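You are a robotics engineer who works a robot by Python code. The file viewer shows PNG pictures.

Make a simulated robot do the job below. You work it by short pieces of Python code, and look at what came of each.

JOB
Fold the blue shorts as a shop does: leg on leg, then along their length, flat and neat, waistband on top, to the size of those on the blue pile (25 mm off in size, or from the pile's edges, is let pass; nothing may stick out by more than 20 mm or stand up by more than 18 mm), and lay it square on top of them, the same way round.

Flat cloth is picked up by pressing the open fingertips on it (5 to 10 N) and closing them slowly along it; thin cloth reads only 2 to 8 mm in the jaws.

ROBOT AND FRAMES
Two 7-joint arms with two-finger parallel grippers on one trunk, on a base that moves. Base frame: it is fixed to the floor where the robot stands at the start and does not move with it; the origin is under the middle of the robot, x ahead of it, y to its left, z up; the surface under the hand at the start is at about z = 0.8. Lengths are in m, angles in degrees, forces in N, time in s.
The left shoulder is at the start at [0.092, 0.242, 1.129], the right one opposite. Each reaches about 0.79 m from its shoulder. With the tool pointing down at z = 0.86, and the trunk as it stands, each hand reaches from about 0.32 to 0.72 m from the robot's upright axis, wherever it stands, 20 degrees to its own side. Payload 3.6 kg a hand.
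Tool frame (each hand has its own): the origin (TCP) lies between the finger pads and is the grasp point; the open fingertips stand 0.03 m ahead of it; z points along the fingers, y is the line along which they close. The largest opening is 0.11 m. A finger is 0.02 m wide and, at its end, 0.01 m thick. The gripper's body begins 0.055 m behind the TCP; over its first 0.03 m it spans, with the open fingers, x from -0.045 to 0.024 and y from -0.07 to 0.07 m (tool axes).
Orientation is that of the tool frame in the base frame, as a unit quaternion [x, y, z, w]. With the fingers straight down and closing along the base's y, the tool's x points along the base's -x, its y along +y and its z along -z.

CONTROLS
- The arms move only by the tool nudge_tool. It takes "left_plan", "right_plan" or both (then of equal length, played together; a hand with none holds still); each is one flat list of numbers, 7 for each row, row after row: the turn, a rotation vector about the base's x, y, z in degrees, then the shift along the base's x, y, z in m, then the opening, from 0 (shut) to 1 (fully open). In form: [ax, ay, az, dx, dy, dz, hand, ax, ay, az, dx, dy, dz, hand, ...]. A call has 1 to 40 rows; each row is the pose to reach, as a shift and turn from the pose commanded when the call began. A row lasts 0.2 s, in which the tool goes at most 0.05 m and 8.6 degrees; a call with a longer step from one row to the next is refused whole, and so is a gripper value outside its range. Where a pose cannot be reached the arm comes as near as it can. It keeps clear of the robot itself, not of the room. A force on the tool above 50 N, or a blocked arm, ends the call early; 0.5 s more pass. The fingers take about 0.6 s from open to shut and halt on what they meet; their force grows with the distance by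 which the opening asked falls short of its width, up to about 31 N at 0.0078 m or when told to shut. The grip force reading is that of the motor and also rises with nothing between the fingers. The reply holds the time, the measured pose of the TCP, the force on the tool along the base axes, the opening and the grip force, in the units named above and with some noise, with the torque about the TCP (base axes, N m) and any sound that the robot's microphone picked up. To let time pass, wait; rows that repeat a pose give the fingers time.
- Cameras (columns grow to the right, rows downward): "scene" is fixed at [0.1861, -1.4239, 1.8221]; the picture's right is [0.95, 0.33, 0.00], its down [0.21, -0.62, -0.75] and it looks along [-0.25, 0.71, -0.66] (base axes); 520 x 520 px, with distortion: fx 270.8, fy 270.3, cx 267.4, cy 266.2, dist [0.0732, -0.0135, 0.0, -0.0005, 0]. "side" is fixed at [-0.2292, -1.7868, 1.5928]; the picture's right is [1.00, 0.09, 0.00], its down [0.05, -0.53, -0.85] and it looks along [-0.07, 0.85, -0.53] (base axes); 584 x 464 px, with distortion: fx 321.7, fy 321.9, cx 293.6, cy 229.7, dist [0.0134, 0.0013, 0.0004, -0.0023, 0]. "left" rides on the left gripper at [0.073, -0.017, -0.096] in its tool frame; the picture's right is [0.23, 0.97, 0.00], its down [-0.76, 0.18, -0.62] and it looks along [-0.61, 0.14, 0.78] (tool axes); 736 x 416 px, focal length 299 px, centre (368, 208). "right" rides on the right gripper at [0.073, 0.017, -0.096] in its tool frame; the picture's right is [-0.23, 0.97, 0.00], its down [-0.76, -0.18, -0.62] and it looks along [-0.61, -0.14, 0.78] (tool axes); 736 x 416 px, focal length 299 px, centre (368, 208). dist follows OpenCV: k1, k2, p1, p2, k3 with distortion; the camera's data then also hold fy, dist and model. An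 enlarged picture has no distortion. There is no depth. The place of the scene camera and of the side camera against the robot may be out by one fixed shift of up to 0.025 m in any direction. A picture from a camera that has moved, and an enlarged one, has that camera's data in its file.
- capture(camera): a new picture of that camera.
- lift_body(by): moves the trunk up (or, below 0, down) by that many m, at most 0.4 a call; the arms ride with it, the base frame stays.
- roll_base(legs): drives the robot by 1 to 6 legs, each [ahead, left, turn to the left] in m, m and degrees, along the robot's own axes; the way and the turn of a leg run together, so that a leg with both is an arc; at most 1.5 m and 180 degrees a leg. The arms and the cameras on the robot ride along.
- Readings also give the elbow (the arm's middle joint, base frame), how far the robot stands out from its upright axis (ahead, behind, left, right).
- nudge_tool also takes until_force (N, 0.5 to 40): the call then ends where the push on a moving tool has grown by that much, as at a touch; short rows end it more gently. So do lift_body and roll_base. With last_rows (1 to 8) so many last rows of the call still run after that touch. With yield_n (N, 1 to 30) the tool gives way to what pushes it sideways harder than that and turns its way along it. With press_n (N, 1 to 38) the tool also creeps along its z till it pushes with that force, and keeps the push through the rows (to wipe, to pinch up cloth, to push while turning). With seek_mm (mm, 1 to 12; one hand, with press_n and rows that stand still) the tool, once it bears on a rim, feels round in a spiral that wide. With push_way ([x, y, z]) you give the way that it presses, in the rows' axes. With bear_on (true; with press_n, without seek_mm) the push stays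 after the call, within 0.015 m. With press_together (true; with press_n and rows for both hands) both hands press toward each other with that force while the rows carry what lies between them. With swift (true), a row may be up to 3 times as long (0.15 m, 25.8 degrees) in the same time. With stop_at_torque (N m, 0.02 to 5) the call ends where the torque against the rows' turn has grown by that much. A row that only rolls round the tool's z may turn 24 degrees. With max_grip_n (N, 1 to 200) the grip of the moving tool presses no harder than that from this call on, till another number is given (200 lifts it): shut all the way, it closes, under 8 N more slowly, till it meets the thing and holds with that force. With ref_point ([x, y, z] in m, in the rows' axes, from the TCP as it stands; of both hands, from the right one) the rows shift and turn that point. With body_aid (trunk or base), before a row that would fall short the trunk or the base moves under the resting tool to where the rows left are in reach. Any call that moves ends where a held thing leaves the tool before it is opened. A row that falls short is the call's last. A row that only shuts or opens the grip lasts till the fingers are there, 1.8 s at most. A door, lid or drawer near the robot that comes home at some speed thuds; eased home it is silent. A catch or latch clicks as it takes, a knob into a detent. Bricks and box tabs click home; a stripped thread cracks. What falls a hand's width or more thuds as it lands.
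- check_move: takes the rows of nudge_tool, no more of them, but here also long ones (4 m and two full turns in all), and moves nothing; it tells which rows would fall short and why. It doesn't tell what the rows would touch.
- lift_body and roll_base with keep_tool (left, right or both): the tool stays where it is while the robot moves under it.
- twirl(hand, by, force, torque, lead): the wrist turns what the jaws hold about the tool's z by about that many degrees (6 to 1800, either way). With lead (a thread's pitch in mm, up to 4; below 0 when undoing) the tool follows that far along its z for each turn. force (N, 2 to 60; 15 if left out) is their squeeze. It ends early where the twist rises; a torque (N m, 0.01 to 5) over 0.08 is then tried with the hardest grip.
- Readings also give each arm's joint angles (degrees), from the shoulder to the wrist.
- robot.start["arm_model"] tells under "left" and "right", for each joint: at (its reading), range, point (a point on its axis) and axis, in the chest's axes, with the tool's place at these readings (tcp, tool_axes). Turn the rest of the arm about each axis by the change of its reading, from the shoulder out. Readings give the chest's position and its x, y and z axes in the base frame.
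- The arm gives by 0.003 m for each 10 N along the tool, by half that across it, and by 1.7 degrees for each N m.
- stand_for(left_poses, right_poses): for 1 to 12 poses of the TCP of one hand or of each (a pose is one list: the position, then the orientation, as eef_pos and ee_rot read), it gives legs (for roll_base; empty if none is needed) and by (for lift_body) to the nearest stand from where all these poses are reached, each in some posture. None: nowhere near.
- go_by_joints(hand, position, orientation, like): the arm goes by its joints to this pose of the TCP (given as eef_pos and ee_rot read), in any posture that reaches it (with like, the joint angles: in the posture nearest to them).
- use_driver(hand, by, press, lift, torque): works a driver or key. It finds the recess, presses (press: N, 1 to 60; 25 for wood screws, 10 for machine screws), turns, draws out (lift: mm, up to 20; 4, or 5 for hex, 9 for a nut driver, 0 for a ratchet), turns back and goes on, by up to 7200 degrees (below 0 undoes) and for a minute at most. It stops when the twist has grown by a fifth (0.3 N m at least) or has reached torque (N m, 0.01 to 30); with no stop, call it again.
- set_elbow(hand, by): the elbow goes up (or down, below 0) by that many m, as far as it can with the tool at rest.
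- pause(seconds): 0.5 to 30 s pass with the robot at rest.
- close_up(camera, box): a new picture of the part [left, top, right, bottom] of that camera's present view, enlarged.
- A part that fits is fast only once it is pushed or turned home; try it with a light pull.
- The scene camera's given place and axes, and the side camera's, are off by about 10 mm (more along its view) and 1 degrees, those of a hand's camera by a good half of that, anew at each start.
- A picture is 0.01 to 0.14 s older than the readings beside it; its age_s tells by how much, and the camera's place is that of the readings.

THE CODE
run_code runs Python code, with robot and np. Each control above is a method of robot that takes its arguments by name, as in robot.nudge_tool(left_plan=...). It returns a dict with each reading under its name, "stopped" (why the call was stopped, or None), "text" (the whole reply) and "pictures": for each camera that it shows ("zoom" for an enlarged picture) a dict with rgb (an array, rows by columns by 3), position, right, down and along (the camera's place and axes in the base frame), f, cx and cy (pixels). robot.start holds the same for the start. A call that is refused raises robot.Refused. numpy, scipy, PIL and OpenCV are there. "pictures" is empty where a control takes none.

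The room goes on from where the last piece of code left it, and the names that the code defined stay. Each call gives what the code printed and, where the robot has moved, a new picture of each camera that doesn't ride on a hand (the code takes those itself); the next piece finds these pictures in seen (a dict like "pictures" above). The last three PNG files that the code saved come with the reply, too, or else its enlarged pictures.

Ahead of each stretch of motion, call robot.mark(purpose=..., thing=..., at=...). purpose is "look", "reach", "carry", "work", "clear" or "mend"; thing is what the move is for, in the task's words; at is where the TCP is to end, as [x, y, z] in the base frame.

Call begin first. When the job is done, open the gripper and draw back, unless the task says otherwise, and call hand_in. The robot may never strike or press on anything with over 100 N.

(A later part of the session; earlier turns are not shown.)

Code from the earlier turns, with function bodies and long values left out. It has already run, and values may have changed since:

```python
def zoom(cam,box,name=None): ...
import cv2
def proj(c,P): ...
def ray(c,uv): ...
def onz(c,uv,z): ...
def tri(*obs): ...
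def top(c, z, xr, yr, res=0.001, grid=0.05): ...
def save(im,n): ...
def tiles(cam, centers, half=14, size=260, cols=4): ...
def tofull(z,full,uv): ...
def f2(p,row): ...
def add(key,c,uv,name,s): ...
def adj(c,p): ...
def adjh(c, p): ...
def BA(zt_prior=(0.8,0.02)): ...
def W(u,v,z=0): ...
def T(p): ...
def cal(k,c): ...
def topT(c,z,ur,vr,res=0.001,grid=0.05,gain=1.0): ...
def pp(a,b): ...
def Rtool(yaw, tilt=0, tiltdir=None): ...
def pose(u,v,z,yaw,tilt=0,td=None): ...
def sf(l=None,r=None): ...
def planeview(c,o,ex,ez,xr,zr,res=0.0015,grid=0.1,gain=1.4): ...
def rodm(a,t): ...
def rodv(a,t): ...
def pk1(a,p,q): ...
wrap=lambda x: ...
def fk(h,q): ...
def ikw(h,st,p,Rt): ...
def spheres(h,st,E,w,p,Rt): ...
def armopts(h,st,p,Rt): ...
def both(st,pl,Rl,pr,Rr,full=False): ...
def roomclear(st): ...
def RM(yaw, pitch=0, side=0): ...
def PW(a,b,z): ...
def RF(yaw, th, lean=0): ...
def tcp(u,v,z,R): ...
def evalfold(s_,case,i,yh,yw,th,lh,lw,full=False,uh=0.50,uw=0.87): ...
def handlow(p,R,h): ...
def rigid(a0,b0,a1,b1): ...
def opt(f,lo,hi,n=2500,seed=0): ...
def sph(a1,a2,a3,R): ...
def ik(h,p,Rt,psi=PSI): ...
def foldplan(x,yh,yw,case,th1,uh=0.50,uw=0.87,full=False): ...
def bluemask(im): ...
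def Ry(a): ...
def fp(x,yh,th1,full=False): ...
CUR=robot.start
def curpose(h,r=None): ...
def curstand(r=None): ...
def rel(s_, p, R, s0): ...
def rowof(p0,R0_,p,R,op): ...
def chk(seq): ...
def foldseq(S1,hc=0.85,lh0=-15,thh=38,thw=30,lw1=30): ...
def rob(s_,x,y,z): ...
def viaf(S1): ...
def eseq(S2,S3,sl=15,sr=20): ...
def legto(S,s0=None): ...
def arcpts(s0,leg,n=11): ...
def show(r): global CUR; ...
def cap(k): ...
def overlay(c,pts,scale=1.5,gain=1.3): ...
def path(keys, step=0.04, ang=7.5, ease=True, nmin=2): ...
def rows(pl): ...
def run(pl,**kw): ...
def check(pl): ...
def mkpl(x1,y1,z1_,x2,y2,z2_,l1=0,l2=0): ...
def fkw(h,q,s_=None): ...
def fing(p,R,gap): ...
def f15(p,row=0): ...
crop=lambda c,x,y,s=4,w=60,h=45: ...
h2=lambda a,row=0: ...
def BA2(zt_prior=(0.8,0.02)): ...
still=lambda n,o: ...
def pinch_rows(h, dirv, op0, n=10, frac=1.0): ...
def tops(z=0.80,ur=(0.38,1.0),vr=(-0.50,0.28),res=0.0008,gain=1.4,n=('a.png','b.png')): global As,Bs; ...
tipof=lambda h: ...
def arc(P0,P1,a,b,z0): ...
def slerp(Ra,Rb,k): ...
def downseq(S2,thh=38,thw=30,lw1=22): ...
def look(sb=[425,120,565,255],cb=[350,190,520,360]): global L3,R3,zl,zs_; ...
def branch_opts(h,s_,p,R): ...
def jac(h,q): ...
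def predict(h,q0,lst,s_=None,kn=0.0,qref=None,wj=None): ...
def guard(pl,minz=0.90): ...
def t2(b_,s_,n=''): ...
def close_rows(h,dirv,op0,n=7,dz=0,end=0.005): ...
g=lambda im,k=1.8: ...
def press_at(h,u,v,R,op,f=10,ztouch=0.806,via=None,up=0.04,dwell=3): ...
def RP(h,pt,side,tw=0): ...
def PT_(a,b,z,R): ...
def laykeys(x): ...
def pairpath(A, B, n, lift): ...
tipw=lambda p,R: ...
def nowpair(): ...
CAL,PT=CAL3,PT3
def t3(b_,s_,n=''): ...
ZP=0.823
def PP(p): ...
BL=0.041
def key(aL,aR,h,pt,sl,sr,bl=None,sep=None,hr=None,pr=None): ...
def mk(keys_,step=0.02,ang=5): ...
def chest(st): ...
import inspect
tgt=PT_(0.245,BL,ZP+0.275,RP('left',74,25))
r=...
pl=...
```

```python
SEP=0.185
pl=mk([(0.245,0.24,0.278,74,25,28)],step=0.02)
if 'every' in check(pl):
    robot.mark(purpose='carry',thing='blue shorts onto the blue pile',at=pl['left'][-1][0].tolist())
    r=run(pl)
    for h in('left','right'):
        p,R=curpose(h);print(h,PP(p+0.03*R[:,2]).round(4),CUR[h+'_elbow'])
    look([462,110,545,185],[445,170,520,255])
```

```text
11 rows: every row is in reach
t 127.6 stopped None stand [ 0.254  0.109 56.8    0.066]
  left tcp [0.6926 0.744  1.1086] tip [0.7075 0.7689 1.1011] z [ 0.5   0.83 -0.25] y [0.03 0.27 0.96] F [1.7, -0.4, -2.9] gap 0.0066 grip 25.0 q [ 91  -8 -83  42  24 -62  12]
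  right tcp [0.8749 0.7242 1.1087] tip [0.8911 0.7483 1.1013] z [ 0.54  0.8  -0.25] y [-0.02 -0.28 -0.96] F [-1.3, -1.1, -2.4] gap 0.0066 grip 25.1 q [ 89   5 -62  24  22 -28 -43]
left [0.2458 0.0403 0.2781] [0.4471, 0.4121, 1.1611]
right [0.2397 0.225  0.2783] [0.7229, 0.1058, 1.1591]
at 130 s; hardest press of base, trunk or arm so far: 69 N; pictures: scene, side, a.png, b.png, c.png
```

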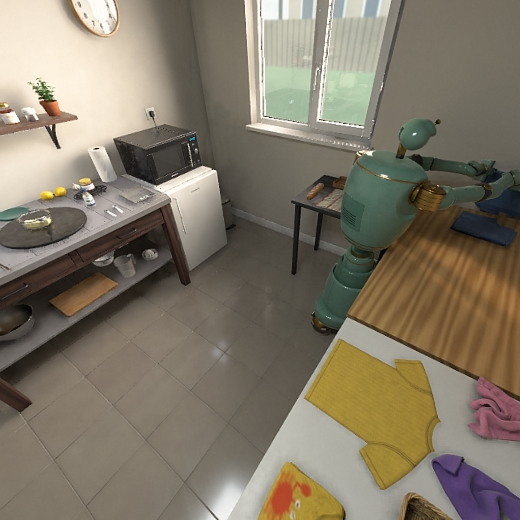

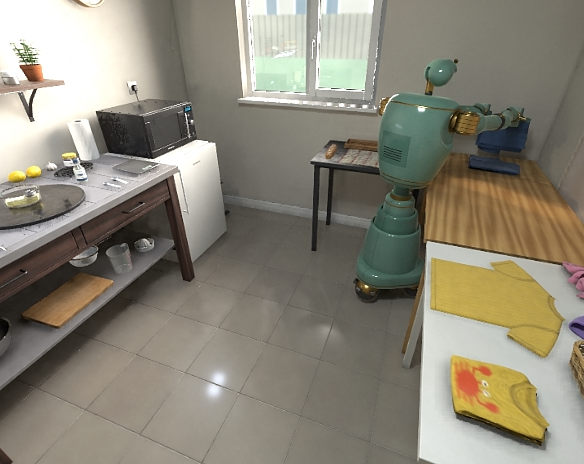

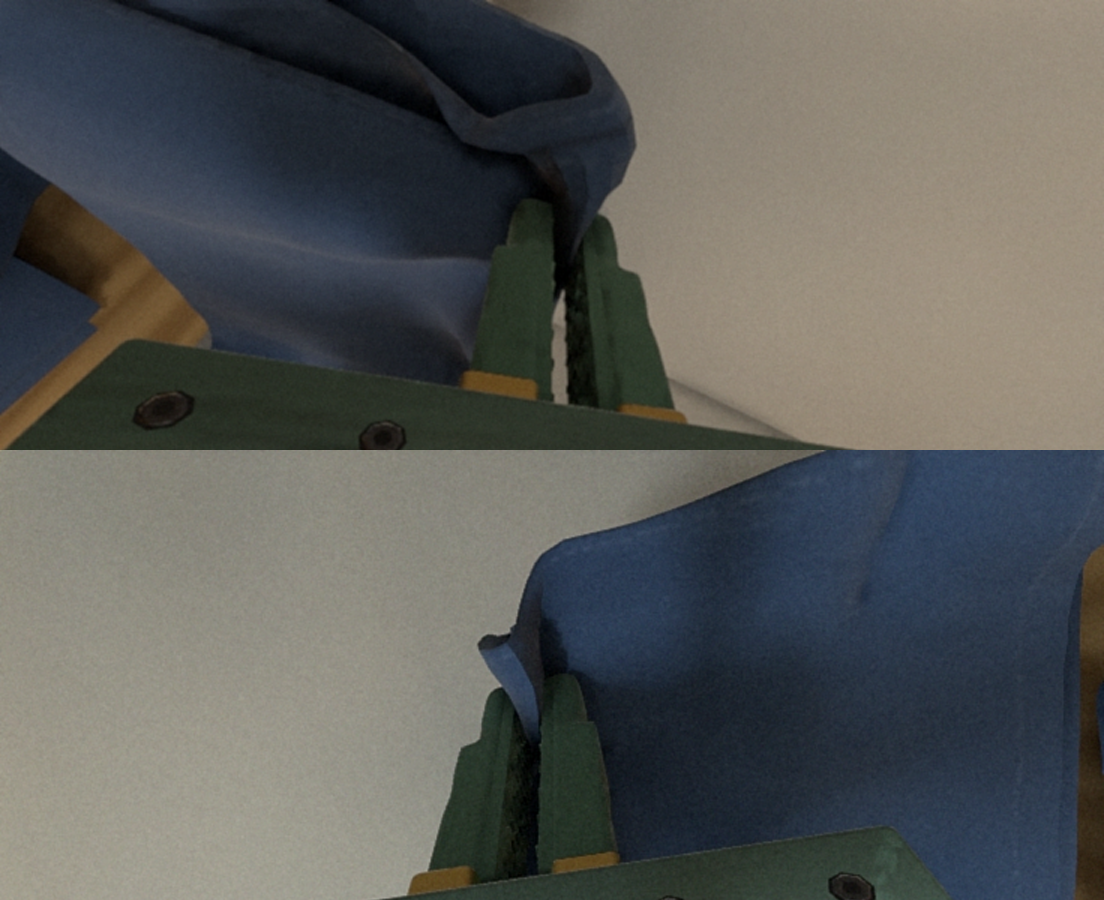

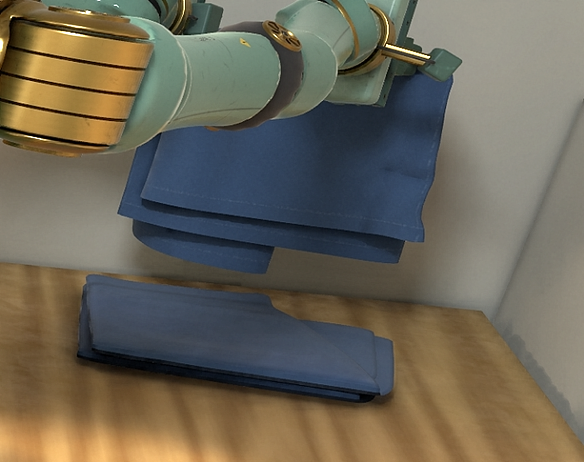

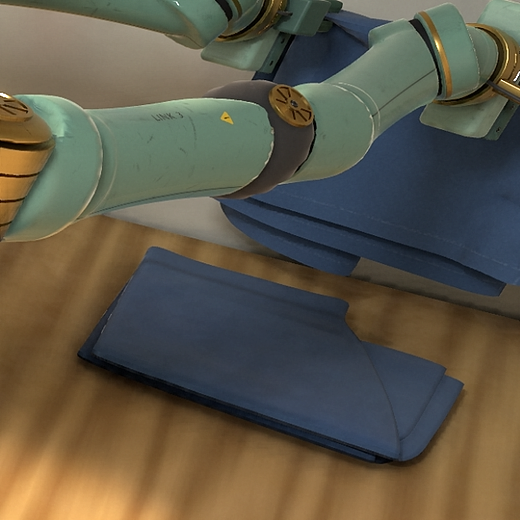

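```python
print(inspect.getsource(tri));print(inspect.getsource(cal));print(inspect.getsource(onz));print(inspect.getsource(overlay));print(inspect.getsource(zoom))
za=zoom('side',[468,128,528,176]);zb=zoom('scene',[455,190,520,255])
save(cv2.resize(g(za['rgb'],1.5),None,fx=2,fy=2,interpolation=cv2.INTER_CUBIC),'b.png');save(cv2.resize(g(zb['rgb'],1.6),None,fx=2,fy=2,interpolation=cv2.INTER_CUBIC),'c.png')
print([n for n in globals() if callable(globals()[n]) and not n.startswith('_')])
```

```text
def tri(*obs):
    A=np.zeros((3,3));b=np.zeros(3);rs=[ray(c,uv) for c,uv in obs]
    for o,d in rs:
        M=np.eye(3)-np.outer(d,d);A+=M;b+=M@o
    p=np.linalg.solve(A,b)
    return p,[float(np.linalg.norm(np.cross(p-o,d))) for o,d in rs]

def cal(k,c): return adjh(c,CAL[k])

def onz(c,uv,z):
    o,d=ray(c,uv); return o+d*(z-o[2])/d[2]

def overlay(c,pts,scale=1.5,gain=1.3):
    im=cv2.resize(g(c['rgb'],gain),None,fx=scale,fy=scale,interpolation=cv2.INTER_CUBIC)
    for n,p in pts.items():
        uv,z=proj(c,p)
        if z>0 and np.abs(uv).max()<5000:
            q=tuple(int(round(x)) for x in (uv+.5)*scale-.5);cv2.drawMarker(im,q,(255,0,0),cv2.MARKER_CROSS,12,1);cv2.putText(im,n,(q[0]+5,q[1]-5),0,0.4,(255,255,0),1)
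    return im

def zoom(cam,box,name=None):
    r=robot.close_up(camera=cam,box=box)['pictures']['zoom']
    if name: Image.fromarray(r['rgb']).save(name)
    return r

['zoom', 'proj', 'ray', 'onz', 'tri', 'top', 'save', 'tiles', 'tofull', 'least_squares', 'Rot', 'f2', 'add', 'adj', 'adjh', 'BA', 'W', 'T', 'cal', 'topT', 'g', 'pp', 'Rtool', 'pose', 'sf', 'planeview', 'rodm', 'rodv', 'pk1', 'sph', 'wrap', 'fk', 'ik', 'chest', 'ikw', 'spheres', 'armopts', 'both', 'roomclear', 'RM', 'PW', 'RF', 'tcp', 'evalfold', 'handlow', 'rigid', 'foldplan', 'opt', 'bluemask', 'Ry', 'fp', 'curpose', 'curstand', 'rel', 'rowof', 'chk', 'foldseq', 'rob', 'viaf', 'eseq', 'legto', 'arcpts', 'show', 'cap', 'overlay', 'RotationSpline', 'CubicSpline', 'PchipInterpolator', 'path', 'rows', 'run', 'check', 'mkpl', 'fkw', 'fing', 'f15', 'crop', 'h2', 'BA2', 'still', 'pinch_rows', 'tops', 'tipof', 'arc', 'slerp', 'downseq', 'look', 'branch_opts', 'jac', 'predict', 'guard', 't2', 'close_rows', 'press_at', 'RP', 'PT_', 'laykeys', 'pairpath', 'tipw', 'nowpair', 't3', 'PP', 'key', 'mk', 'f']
at 130 s; hardest press of base, trunk or arm so far: 69 N; pictures: b.png, c.png
```

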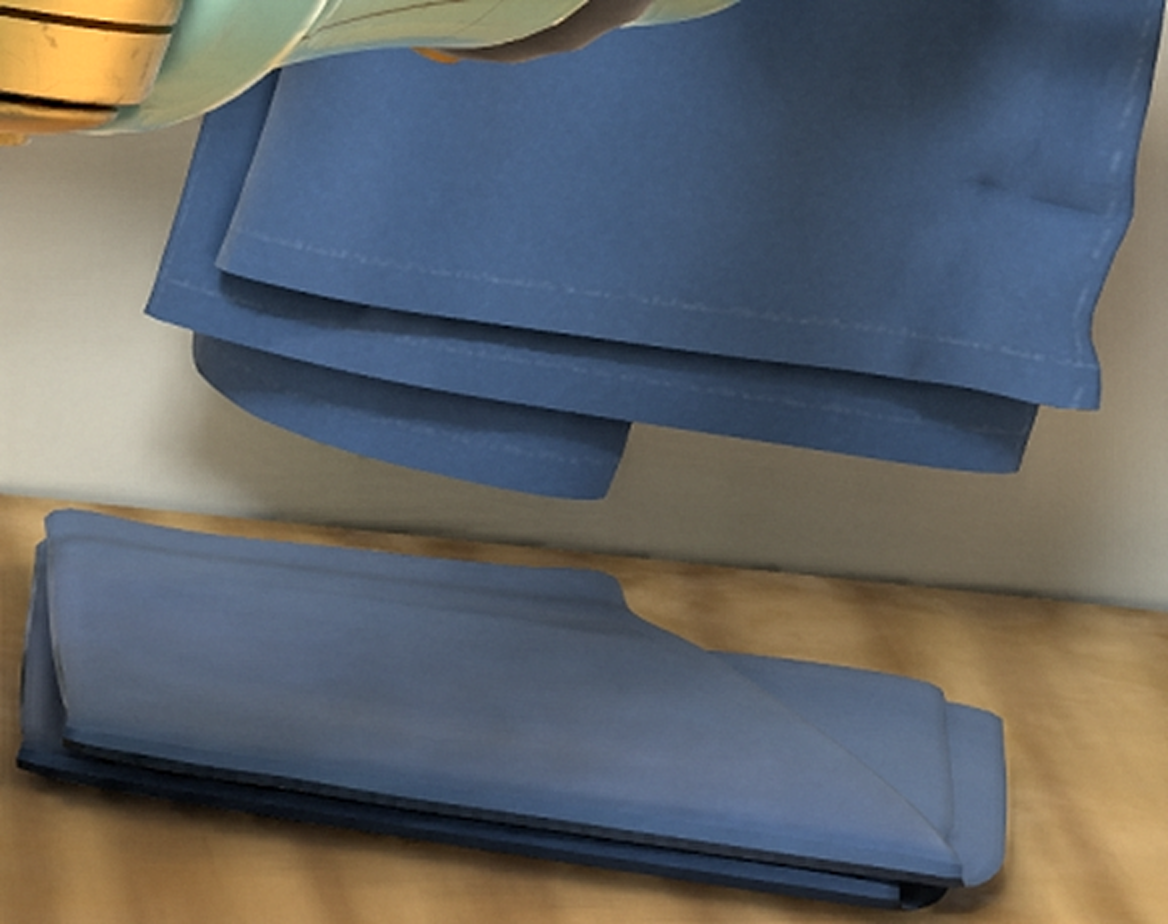

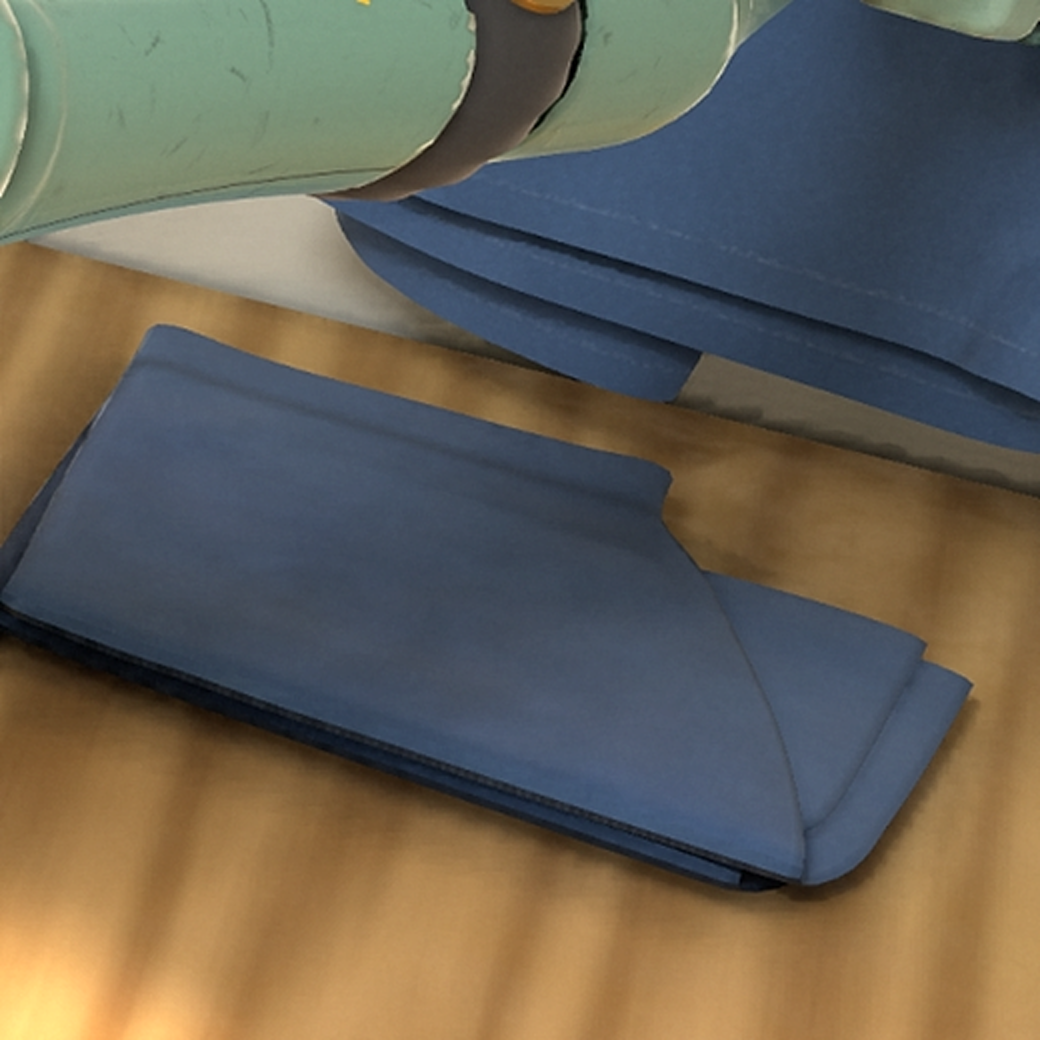

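```python
A=cal('side',za);B=cal('scene',zb)
def t22(p,q):
    P,res=tri((A,(np.array(p)+.5)/2-.5),(B,(np.array(q)+.5)/2-.5));return PP(P).round(3),np.round(res,4)
print('pile wb outer',t22((615,575),(668,470)))
print('pile wb centre',t22((52,513),(155,326)))
print('pile hem1',t22((942,690),(925,642)))
print('pile hem2',t22((1001,717),(972,684)))
print('wb outer',t22((603,497),(672,403)))
print('wb centre',t22((197,368),(350,245)))
def ona(c,uv,a):
    o,d=ray(c,(np.array(uv)+.5)/2-.5);p0=PP(o);p1=PP(o+d)-p0
    return (p0+p1*(a-p0[0])/p1[0]).round(3)
for n,uv in dict(wbo=(603,497),wbc=(197,368),wbm=(350,450),l_in=(147,314),t_in=(217,268),l_out=(1018,470),t_out=(1099,408)).items():
    print(n,[ona(A,uv,a).tolist() for a in(0.22,0.25,0.28,0.31)])
for n,uv in dict(wbo=(672,403),wbc=(350,245),wbm=(450,322)).items():
    print('scene',n,[ona(B,uv,a).tolist() for a in(0.22,0.25,0.28,0.31)])
L3=cap('left');R3=cap('right')
save(np.vstack([overlay(L3,{},gain=1.5),overlay(R3,{},gain=1.5)]),'a.png')
```

```text
pile wb outer (array([0.262, 0.185, 0.004]), array([0.0003, 0.0003]))
pile wb centre (array([ 0.264, -0.001,  0.001]), array([0.0003, 0.0003]))
pile hem1 (array([ 0.199,  0.284, -0.003]), array([0.0011, 0.0011]))
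pile hem2 (array([ 0.183,  0.301, -0.006]), array([0.0003, 0.0003]))
wb outer (array([0.262, 0.173, 0.031]), array([0.0003, 0.0003]))
wb centre (array([0.291, 0.041, 0.049]), array([0.0076, 0.0076]))
wbo [[0.22, 0.167, 0.043], [0.25, 0.171, 0.035], [0.28, 0.175, 0.027], [0.31, 0.18, 0.018]]
wbc [[0.22, 0.028, 0.072], [0.25, 0.031, 0.064], [0.28, 0.034, 0.056], [0.31, 0.036, 0.048]]
wbm [[0.22, 0.084, 0.049], [0.25, 0.088, 0.041], [0.28, 0.091, 0.033], [0.31, 0.094, 0.024]]
l_in [[0.22, 0.008, 0.089], [0.25, 0.01, 0.082], [0.28, 0.012, 0.074], [0.31, 0.015, 0.066]]
t_in [[0.22, 0.025, 0.108], [0.25, 0.028, 0.101], [0.28, 0.03, 0.093], [0.31, 0.033, 0.085]]
l_out [[0.22, 0.287, 0.07], [0.25, 0.292, 0.062], [0.28, 0.298, 0.053], [0.31, 0.304, 0.045]]
t_out [[0.22, 0.303, 0.094], [0.25, 0.309, 0.086], [0.28, 0.315, 0.078], [0.31, 0.321, 0.07]]
scene wbo [[0.22, 0.171, 0.051], [0.25, 0.173, 0.037], [0.28, 0.174, 0.023], [0.31, 0.176, 0.009]]
scene wbc [[0.22, 0.049, 0.077], [0.25, 0.048, 0.063], [0.28, 0.048, 0.05], [0.31, 0.047, 0.036]]
scene wbm [[0.22, 0.092, 0.057], [0.25, 0.092, 0.044], [0.28, 0.093, 0.03], [0.31, 0.093, 0.016]]
at 130 s; hardest press of base, trunk or arm so far: 69 N; pictures: a.png
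```

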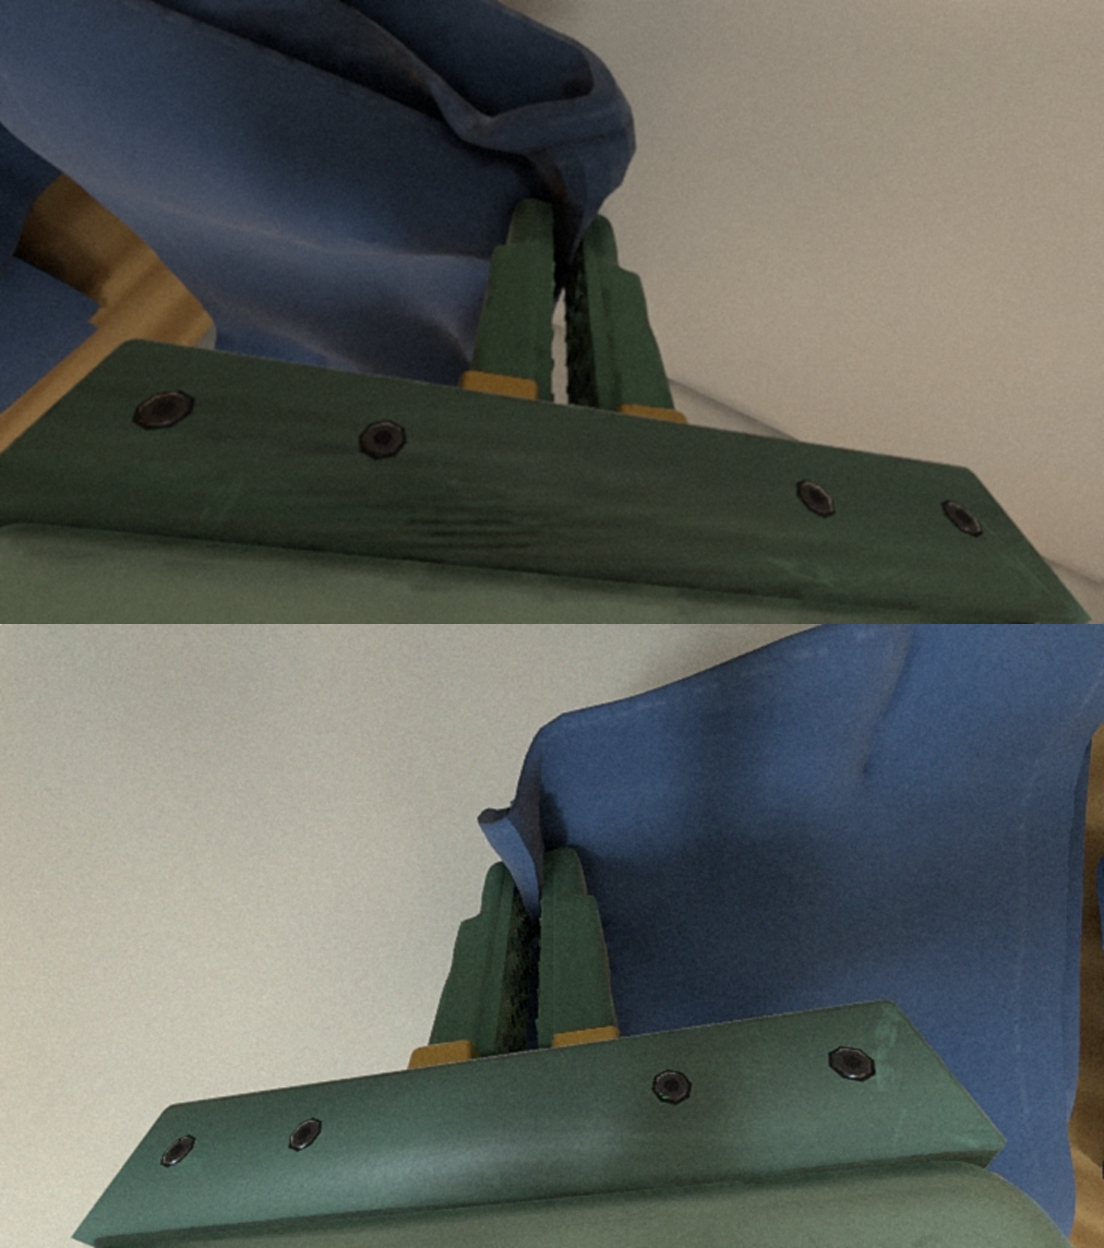

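```python
BL=0.039;SEP=0.184
K1=[(0.243,0.238,0.246,74,25,28),(0.226,0.223,0.230,73,26,26),(0.195,0.194,0.208,72,27,23)]
K2=[(0.163,0.163,0.18,70,28,20),(0.108,0.108,0.125,67,29,16),(0.056,0.056,0.07,63,30,13)]
K3=[(0.012,0.012,0.02,60,30,12)]
pl=mk(K1+K2+K3,step=0.015);check(pl);guard(pl)
pl=mk(K1,step=0.01);check(pl);guard(pl)
```

```text
25 rows: every row is in reach
   left elbow lowest [0.293 0.452 1.01 ] end [0.293 0.452 1.01 ] q [ 60. -11. -90.  62.  10. -80.  41.] margin 12.0 j 2 hand low 0.813 err 0.0
   right elbow lowest [0.774 0.074 1.058] end [0.774 0.074 1.058] q [ 60.  48. -76.  79.  18. -21. -29.] margin 0.0 j 4 hand low 0.819 err 0.0036
11 rows: every row is in reach
   left elbow lowest [0.299 0.521 1.117] end [0.299 0.521 1.117] q [ 83.  -5. -84.  54.  19. -69.  21.] margin 14.0 j 2 hand low 0.984 err 0.0
   right elbow lowest [0.723 0.237 1.12 ] end [0.723 0.237 1.12 ] q [ 82.  20. -75.  48.  23. -30. -28.] margin 9.0 j 4 hand low 0.983 err 0.0112
at 130 s; hardest press of base, trunk or arm so far: 69 N; pictures: scene, side
```

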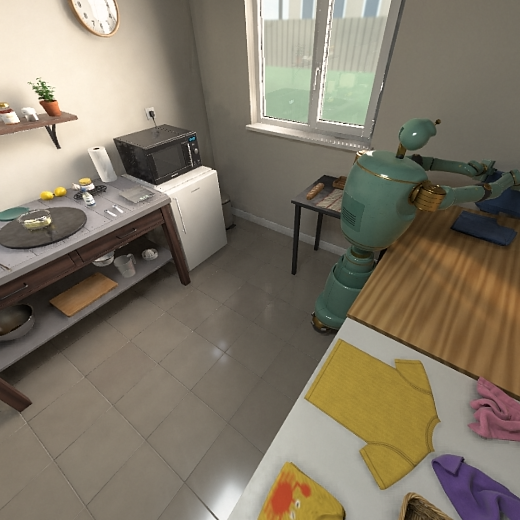

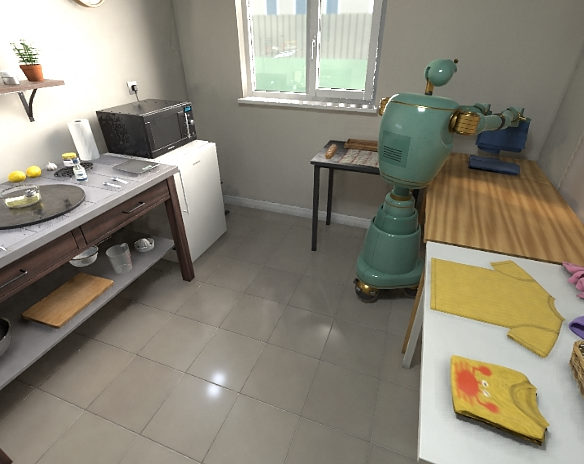

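```python
def st():
    for h in('left','right'):
        p,R=curpose(h);print(h,PP(p+0.03*R[:,2]).round(4),CUR[h+'_elbow'])
def look2(sb=[468,128,528,176],cb=[455,190,520,255]):
    global za,zb,A,B,L3,R3
    L3=cap('left');R3=cap('right')
    save(np.vstack([overlay(L3,{},gain=1.5)[:480],overlay(R3,{},gain=1.5)[:480]]),'a.png')
    za=zoom('side',sb);zb=zoom('scene',cb);A=cal('side',za);B=cal('scene',zb)
    save(cv2.resize(g(za['rgb'],1.5),None,fx=2,fy=2,interpolation=cv2.INTER_CUBIC),'b.png');save(cv2.resize(g(zb['rgb'],1.6),None,fx=2,fy=2,interpolation=cv2.INTER_CUBIC),'c.png')
robot.mark(purpose='carry',thing='blue shorts onto the blue pile',at=pl['left'][-1][0].tolist())
r=run(pl);st();look2()
```

```text
t 132.8 stopped None stand [ 0.254  0.109 56.8    0.066]
  left tcp [0.6867 0.6931 1.0392] tip [0.7026 0.7173 1.031 ] z [ 0.53  0.8  -0.27] y [0.03 0.31 0.95] F [1.8, -0.3, -2.2] gap 0.0066 grip 25.4 q [ 82  -4 -83  56  18 -70  21]
  right tcp [0.8725 0.678  1.0406] tip [0.8865 0.7031 1.0321] z [ 0.47  0.84 -0.28] y [-0.03 -0.31 -0.95] F [-1.2, -0.4, -2.1] gap 0.0066 grip 24.4 q [ 76  20 -62  51  22 -33 -38]
left [0.194  0.0395 0.208 ] [0.4309, 0.4218, 1.113]
right [0.1943 0.224  0.2091] [0.7579, 0.0279, 1.098]
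at 134 s; hardest press of base, trunk or arm so far: 69 N; pictures: scene, side, a.png, b.png, c.png
```

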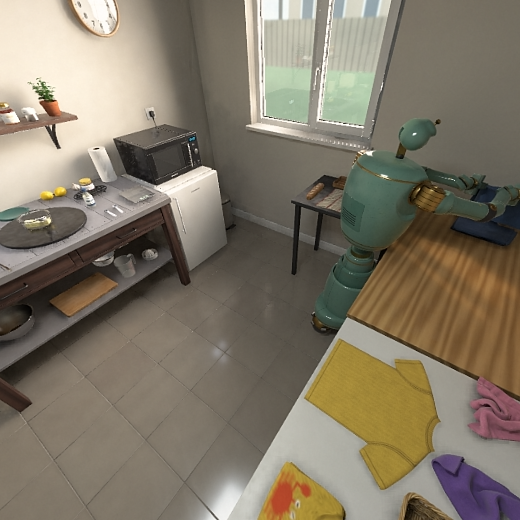

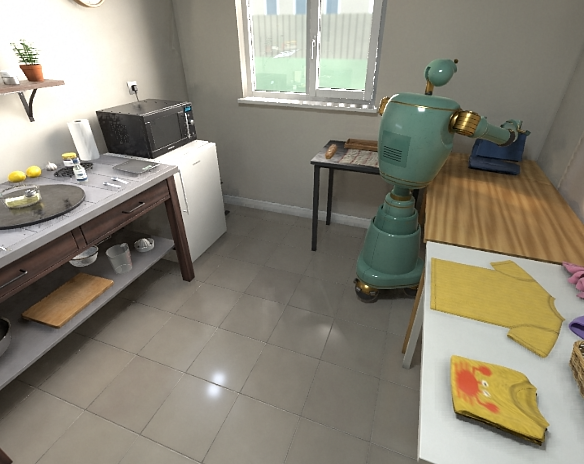

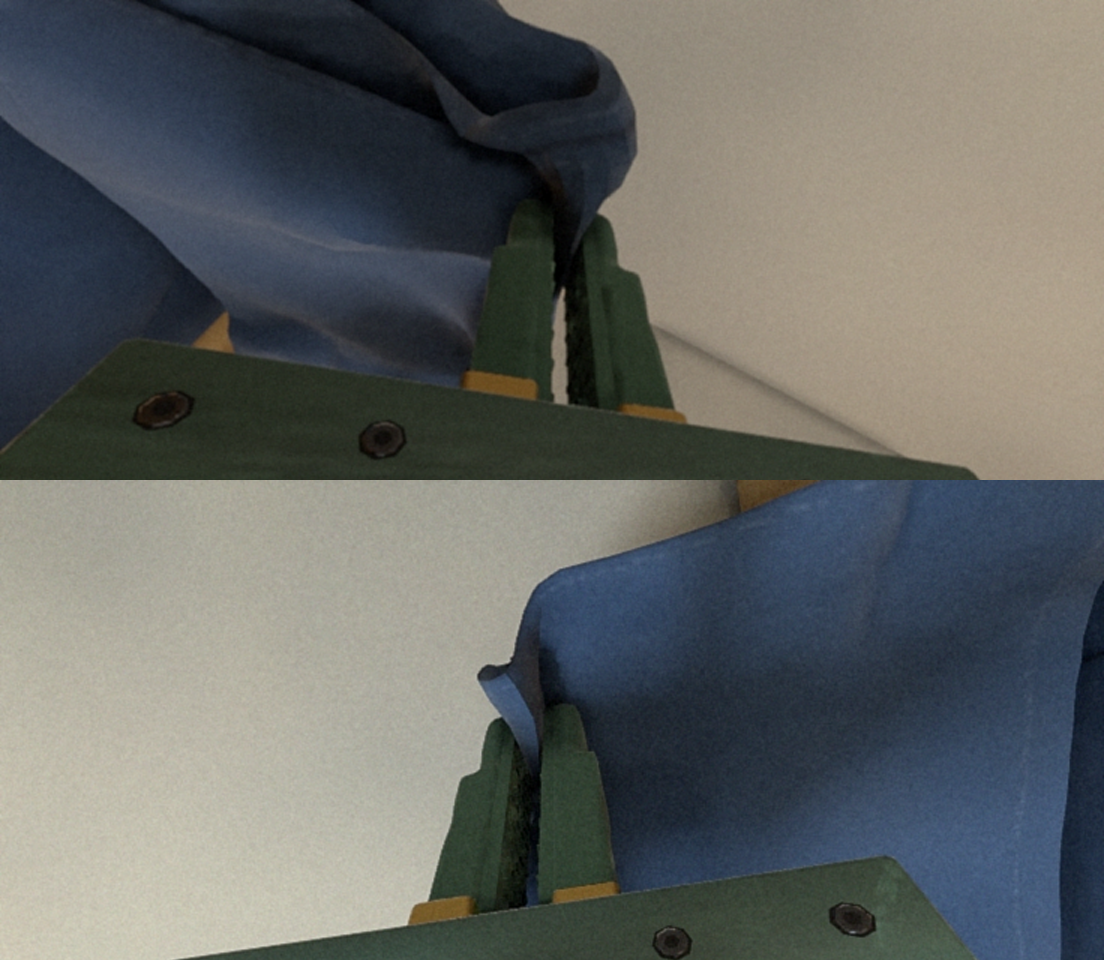

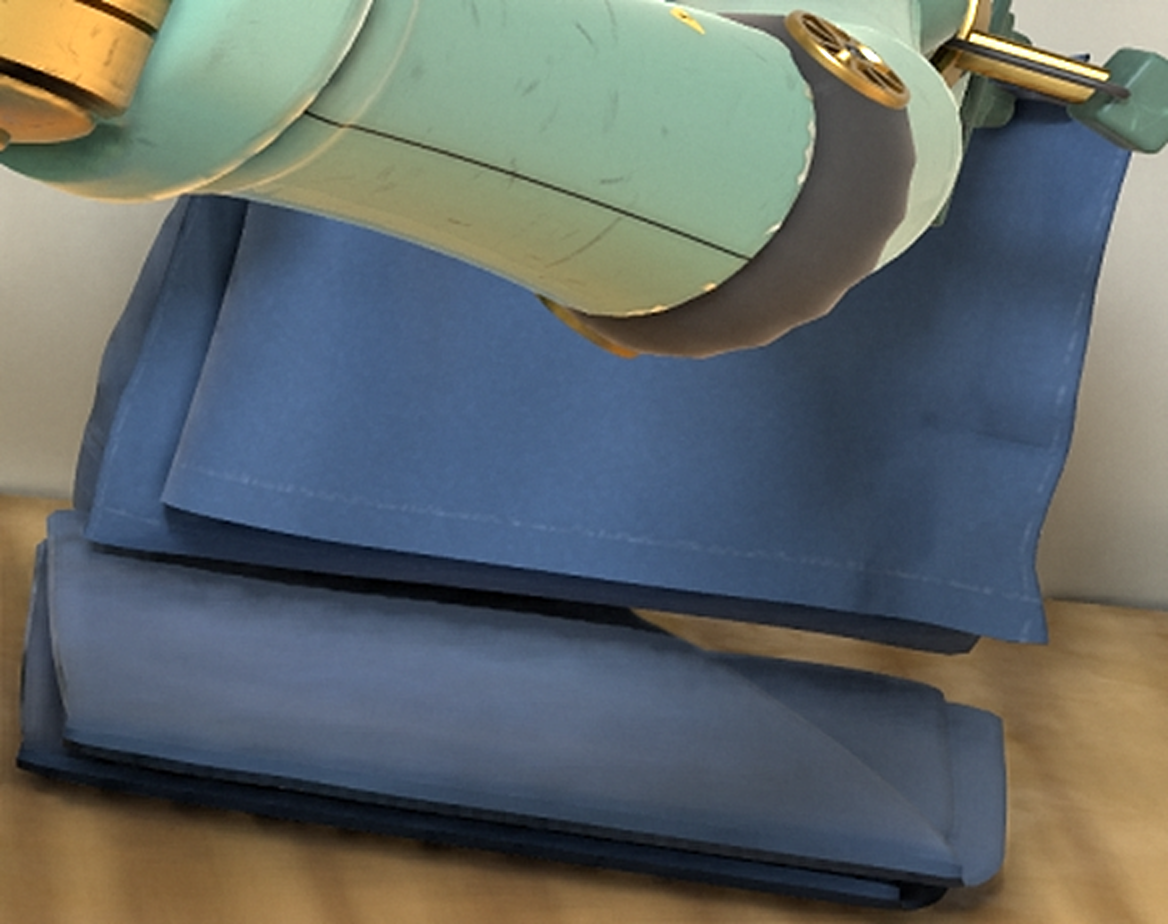

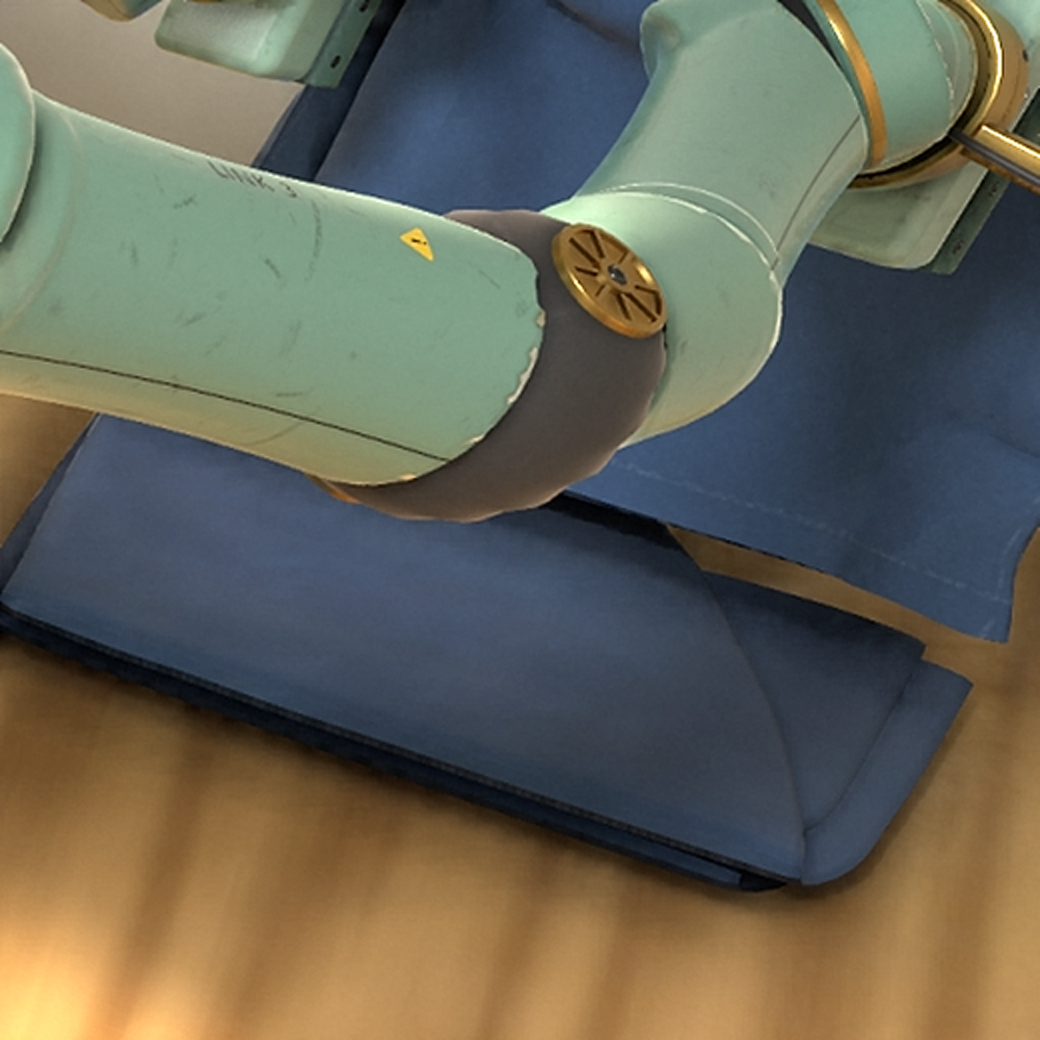

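```python
print('t_out',t22((1046,642),(1006,641)))
for n,uv in dict(l_in=(87,540),t_in=(163,501),l_out=(972,650),l_mid=(500,592),t_mid=(500,563),wc=(76,508)).items():
    print(n,[ona(A,uv,a).tolist() for a in(0.19,0.21,0.23,0.26)])
```

```text
t_out (array([0.142, 0.298, 0.034]), array([0.0003, 0.0003]))
l_in [[0.19, 0.007, 0.014], [0.21, 0.009, 0.008], [0.23, 0.011, 0.002], [0.26, 0.013, -0.007]]
t_in [[0.19, 0.028, 0.031], [0.21, 0.03, 0.026], [0.23, 0.031, 0.02], [0.26, 0.034, 0.011]]
l_out [[0.19, 0.287, 0.014], [0.21, 0.291, 0.008], [0.23, 0.295, 0.002], [0.26, 0.301, -0.006]]
l_mid [[0.19, 0.141, 0.014], [0.21, 0.144, 0.008], [0.23, 0.147, 0.002], [0.26, 0.151, -0.007]]
t_mid [[0.19, 0.138, 0.024], [0.21, 0.141, 0.018], [0.23, 0.144, 0.012], [0.26, 0.148, 0.004]]
wc [[0.19, 0.001, 0.025], [0.21, 0.002, 0.019], [0.23, 0.004, 0.013], [0.26, 0.006, 0.005]]
at 134 s; hardest press of base, trunk or arm so far: 69 N; pictures: none, as the robot has not moved
```

```python
Lc=cal('left',L3) if 'left' in CAL else L3;Rc=cal('right',R3) if 'right' in CAL else R3
print(CAL.keys())
def raypts(c,uv,aa):
    o,d=ray(c,(np.array(uv)+.5)/2-.5);p0=PP(o);p1=PP(o+d)-p0
    return [o+d*(a-p0[0])/p1[0] for a in aa]
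hem=[(163,501),(300,535),(500,563),(700,590),(850,606),(950,630),(1046,642)]
ims=[]
for c in(Lc,Rc):
    pts={}
    for i,uv in enumerate(hem):
        for a,p in zip((0.14,0.17,0.2,0.23),raypts(A,uv,(0.14,0.17,0.2,0.23))): pts[f'{i}:{int(a*100)}']=p
    ims.append(overlay(c,pts,gain=1.7))
save(np.vstack(ims),'a.png')
pts={}
for i,uv in enumerate(hem):
    for a,p in zip((0.14,0.17,0.2,0.23),raypts(A,uv,(0.14,0.17,0.2,0.23))): pts[f'{i}:{int(a*100)}']=p
save(overlay(B,pts,scale=2,gain=1.7),'b.png')
```

```text
dict_keys(['scene', 'side', 'left', 'right'])
at 134 s; hardest press of base, trunk or arm so far: 69 N; pictures: a.png, b.png
```

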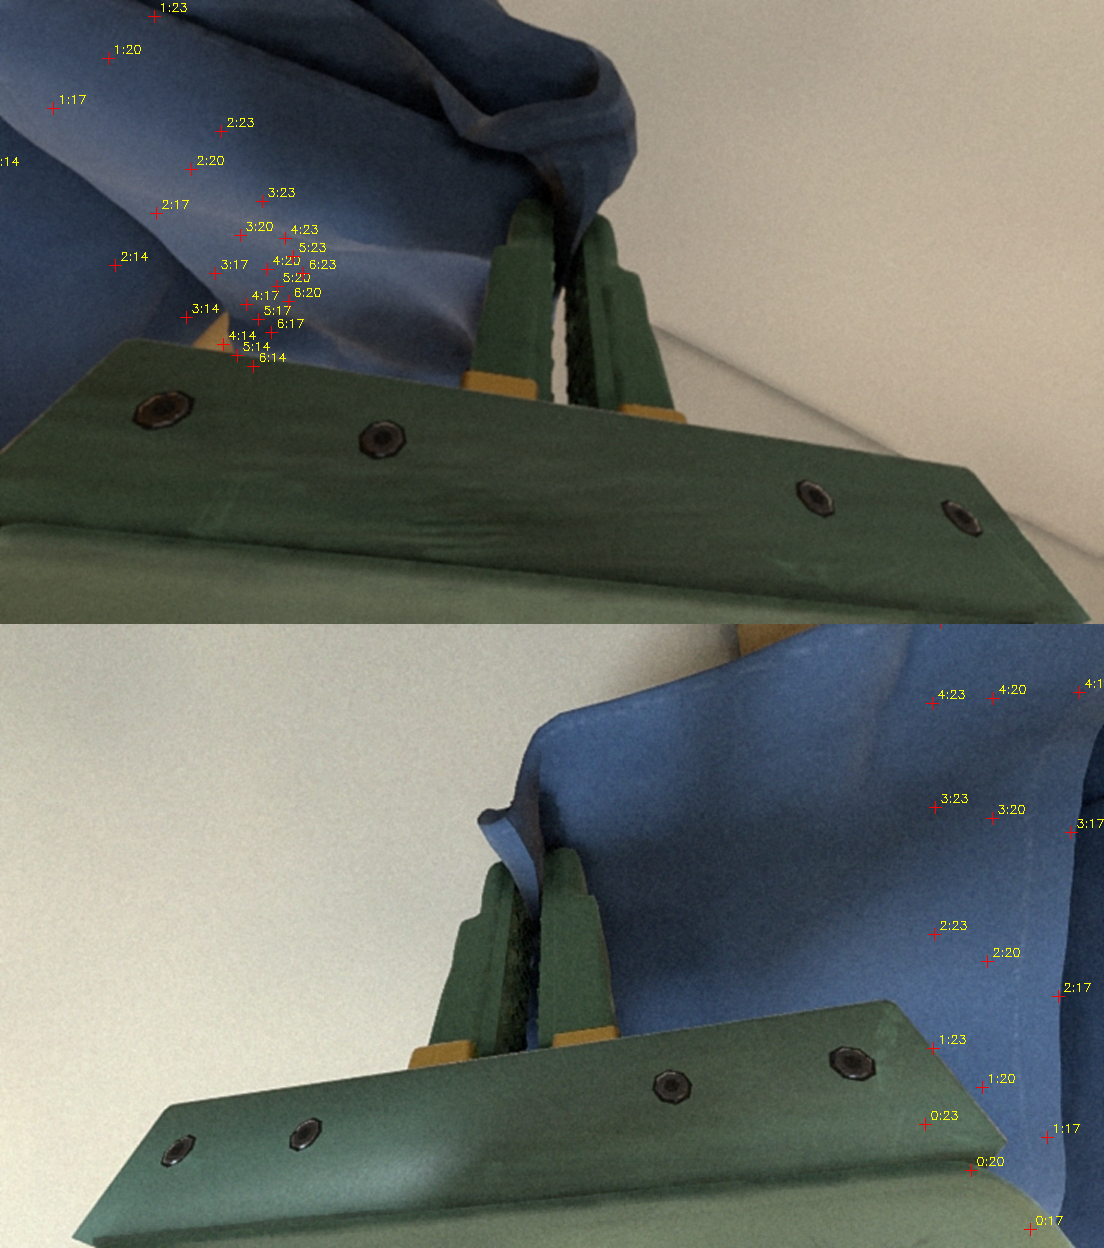

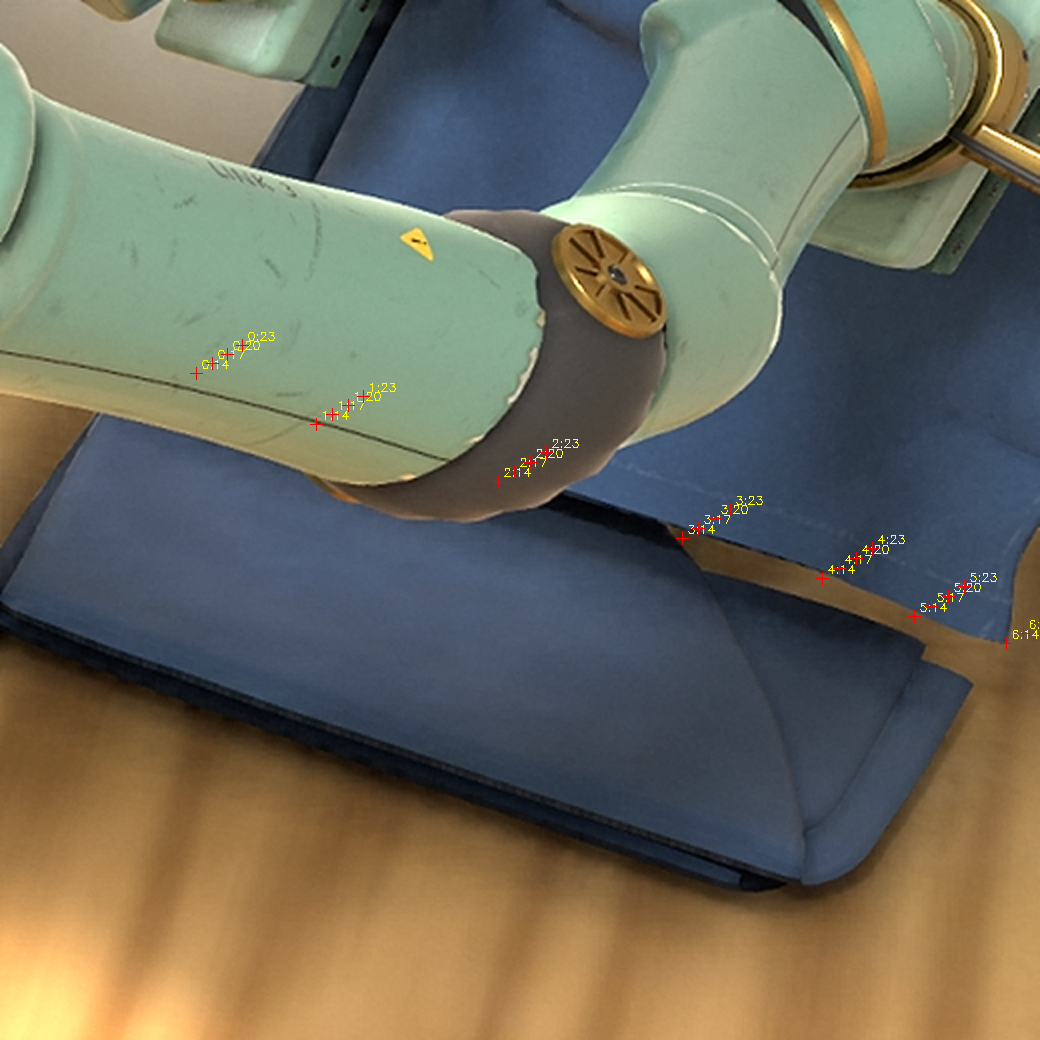

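```python
K2=[(0.170,0.168,0.185,70,28,21),(0.140,0.136,0.168,69,28,19),(0.098,0.096,0.125,67,29,16)]
pl=mk(K2,step=0.011)
if 'every' in check(pl):
    guard(pl)
    robot.mark(purpose='carry',thing='blue shorts onto the blue pile',at=pl['left'][-1][0].tolist())
    r=run(pl);st();look2()
```

```text
13 rows: every row is in reach
   left elbow lowest [0.289 0.499 1.057] end [0.289 0.499 1.057] q [ 71.  -5. -84.  66.  15. -80.  31.] margin 18.0 j 2 hand low 0.908 err 0.0
   right elbow lowest [0.762 0.131 1.063] end [0.762 0.131 1.063] q [ 65.  38. -65.  74.  27. -31. -39.] margin 42.0 j 2 hand low 0.911 err 0.0
t 136.6 stopped None stand [ 0.254  0.109 56.8    0.065]
  left tcp [0.6779 0.5985 0.9586] tip [0.6944 0.6214 0.9483] z [ 0.55  0.76 -0.34] y [0.03 0.39 0.92] F [1.1, -0.2, -1.8] gap 0.0066 grip 25.1 q [ 70  -5 -84  67  15 -82  31]
  right tcp [0.8675 0.5793 0.9593] tip [0.8781 0.6051 0.9482] z [ 0.35  0.86 -0.37] y [-0.03 -0.38 -0.92] F [-0.5, -0.4, -1.8] gap 0.0066 grip 25.0 q [ 64  39 -64  75  26 -31 -38]
left [0.0977 0.0388 0.1253] [0.4162, 0.4027, 1.0562]
right [0.0959 0.2233 0.1252] [0.7701, -0.0861, 1.0611]
at 137 s; hardest press of base, trunk or arm so far: 69 N; pictures: scene, side, a.png, b.png, c.png
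```

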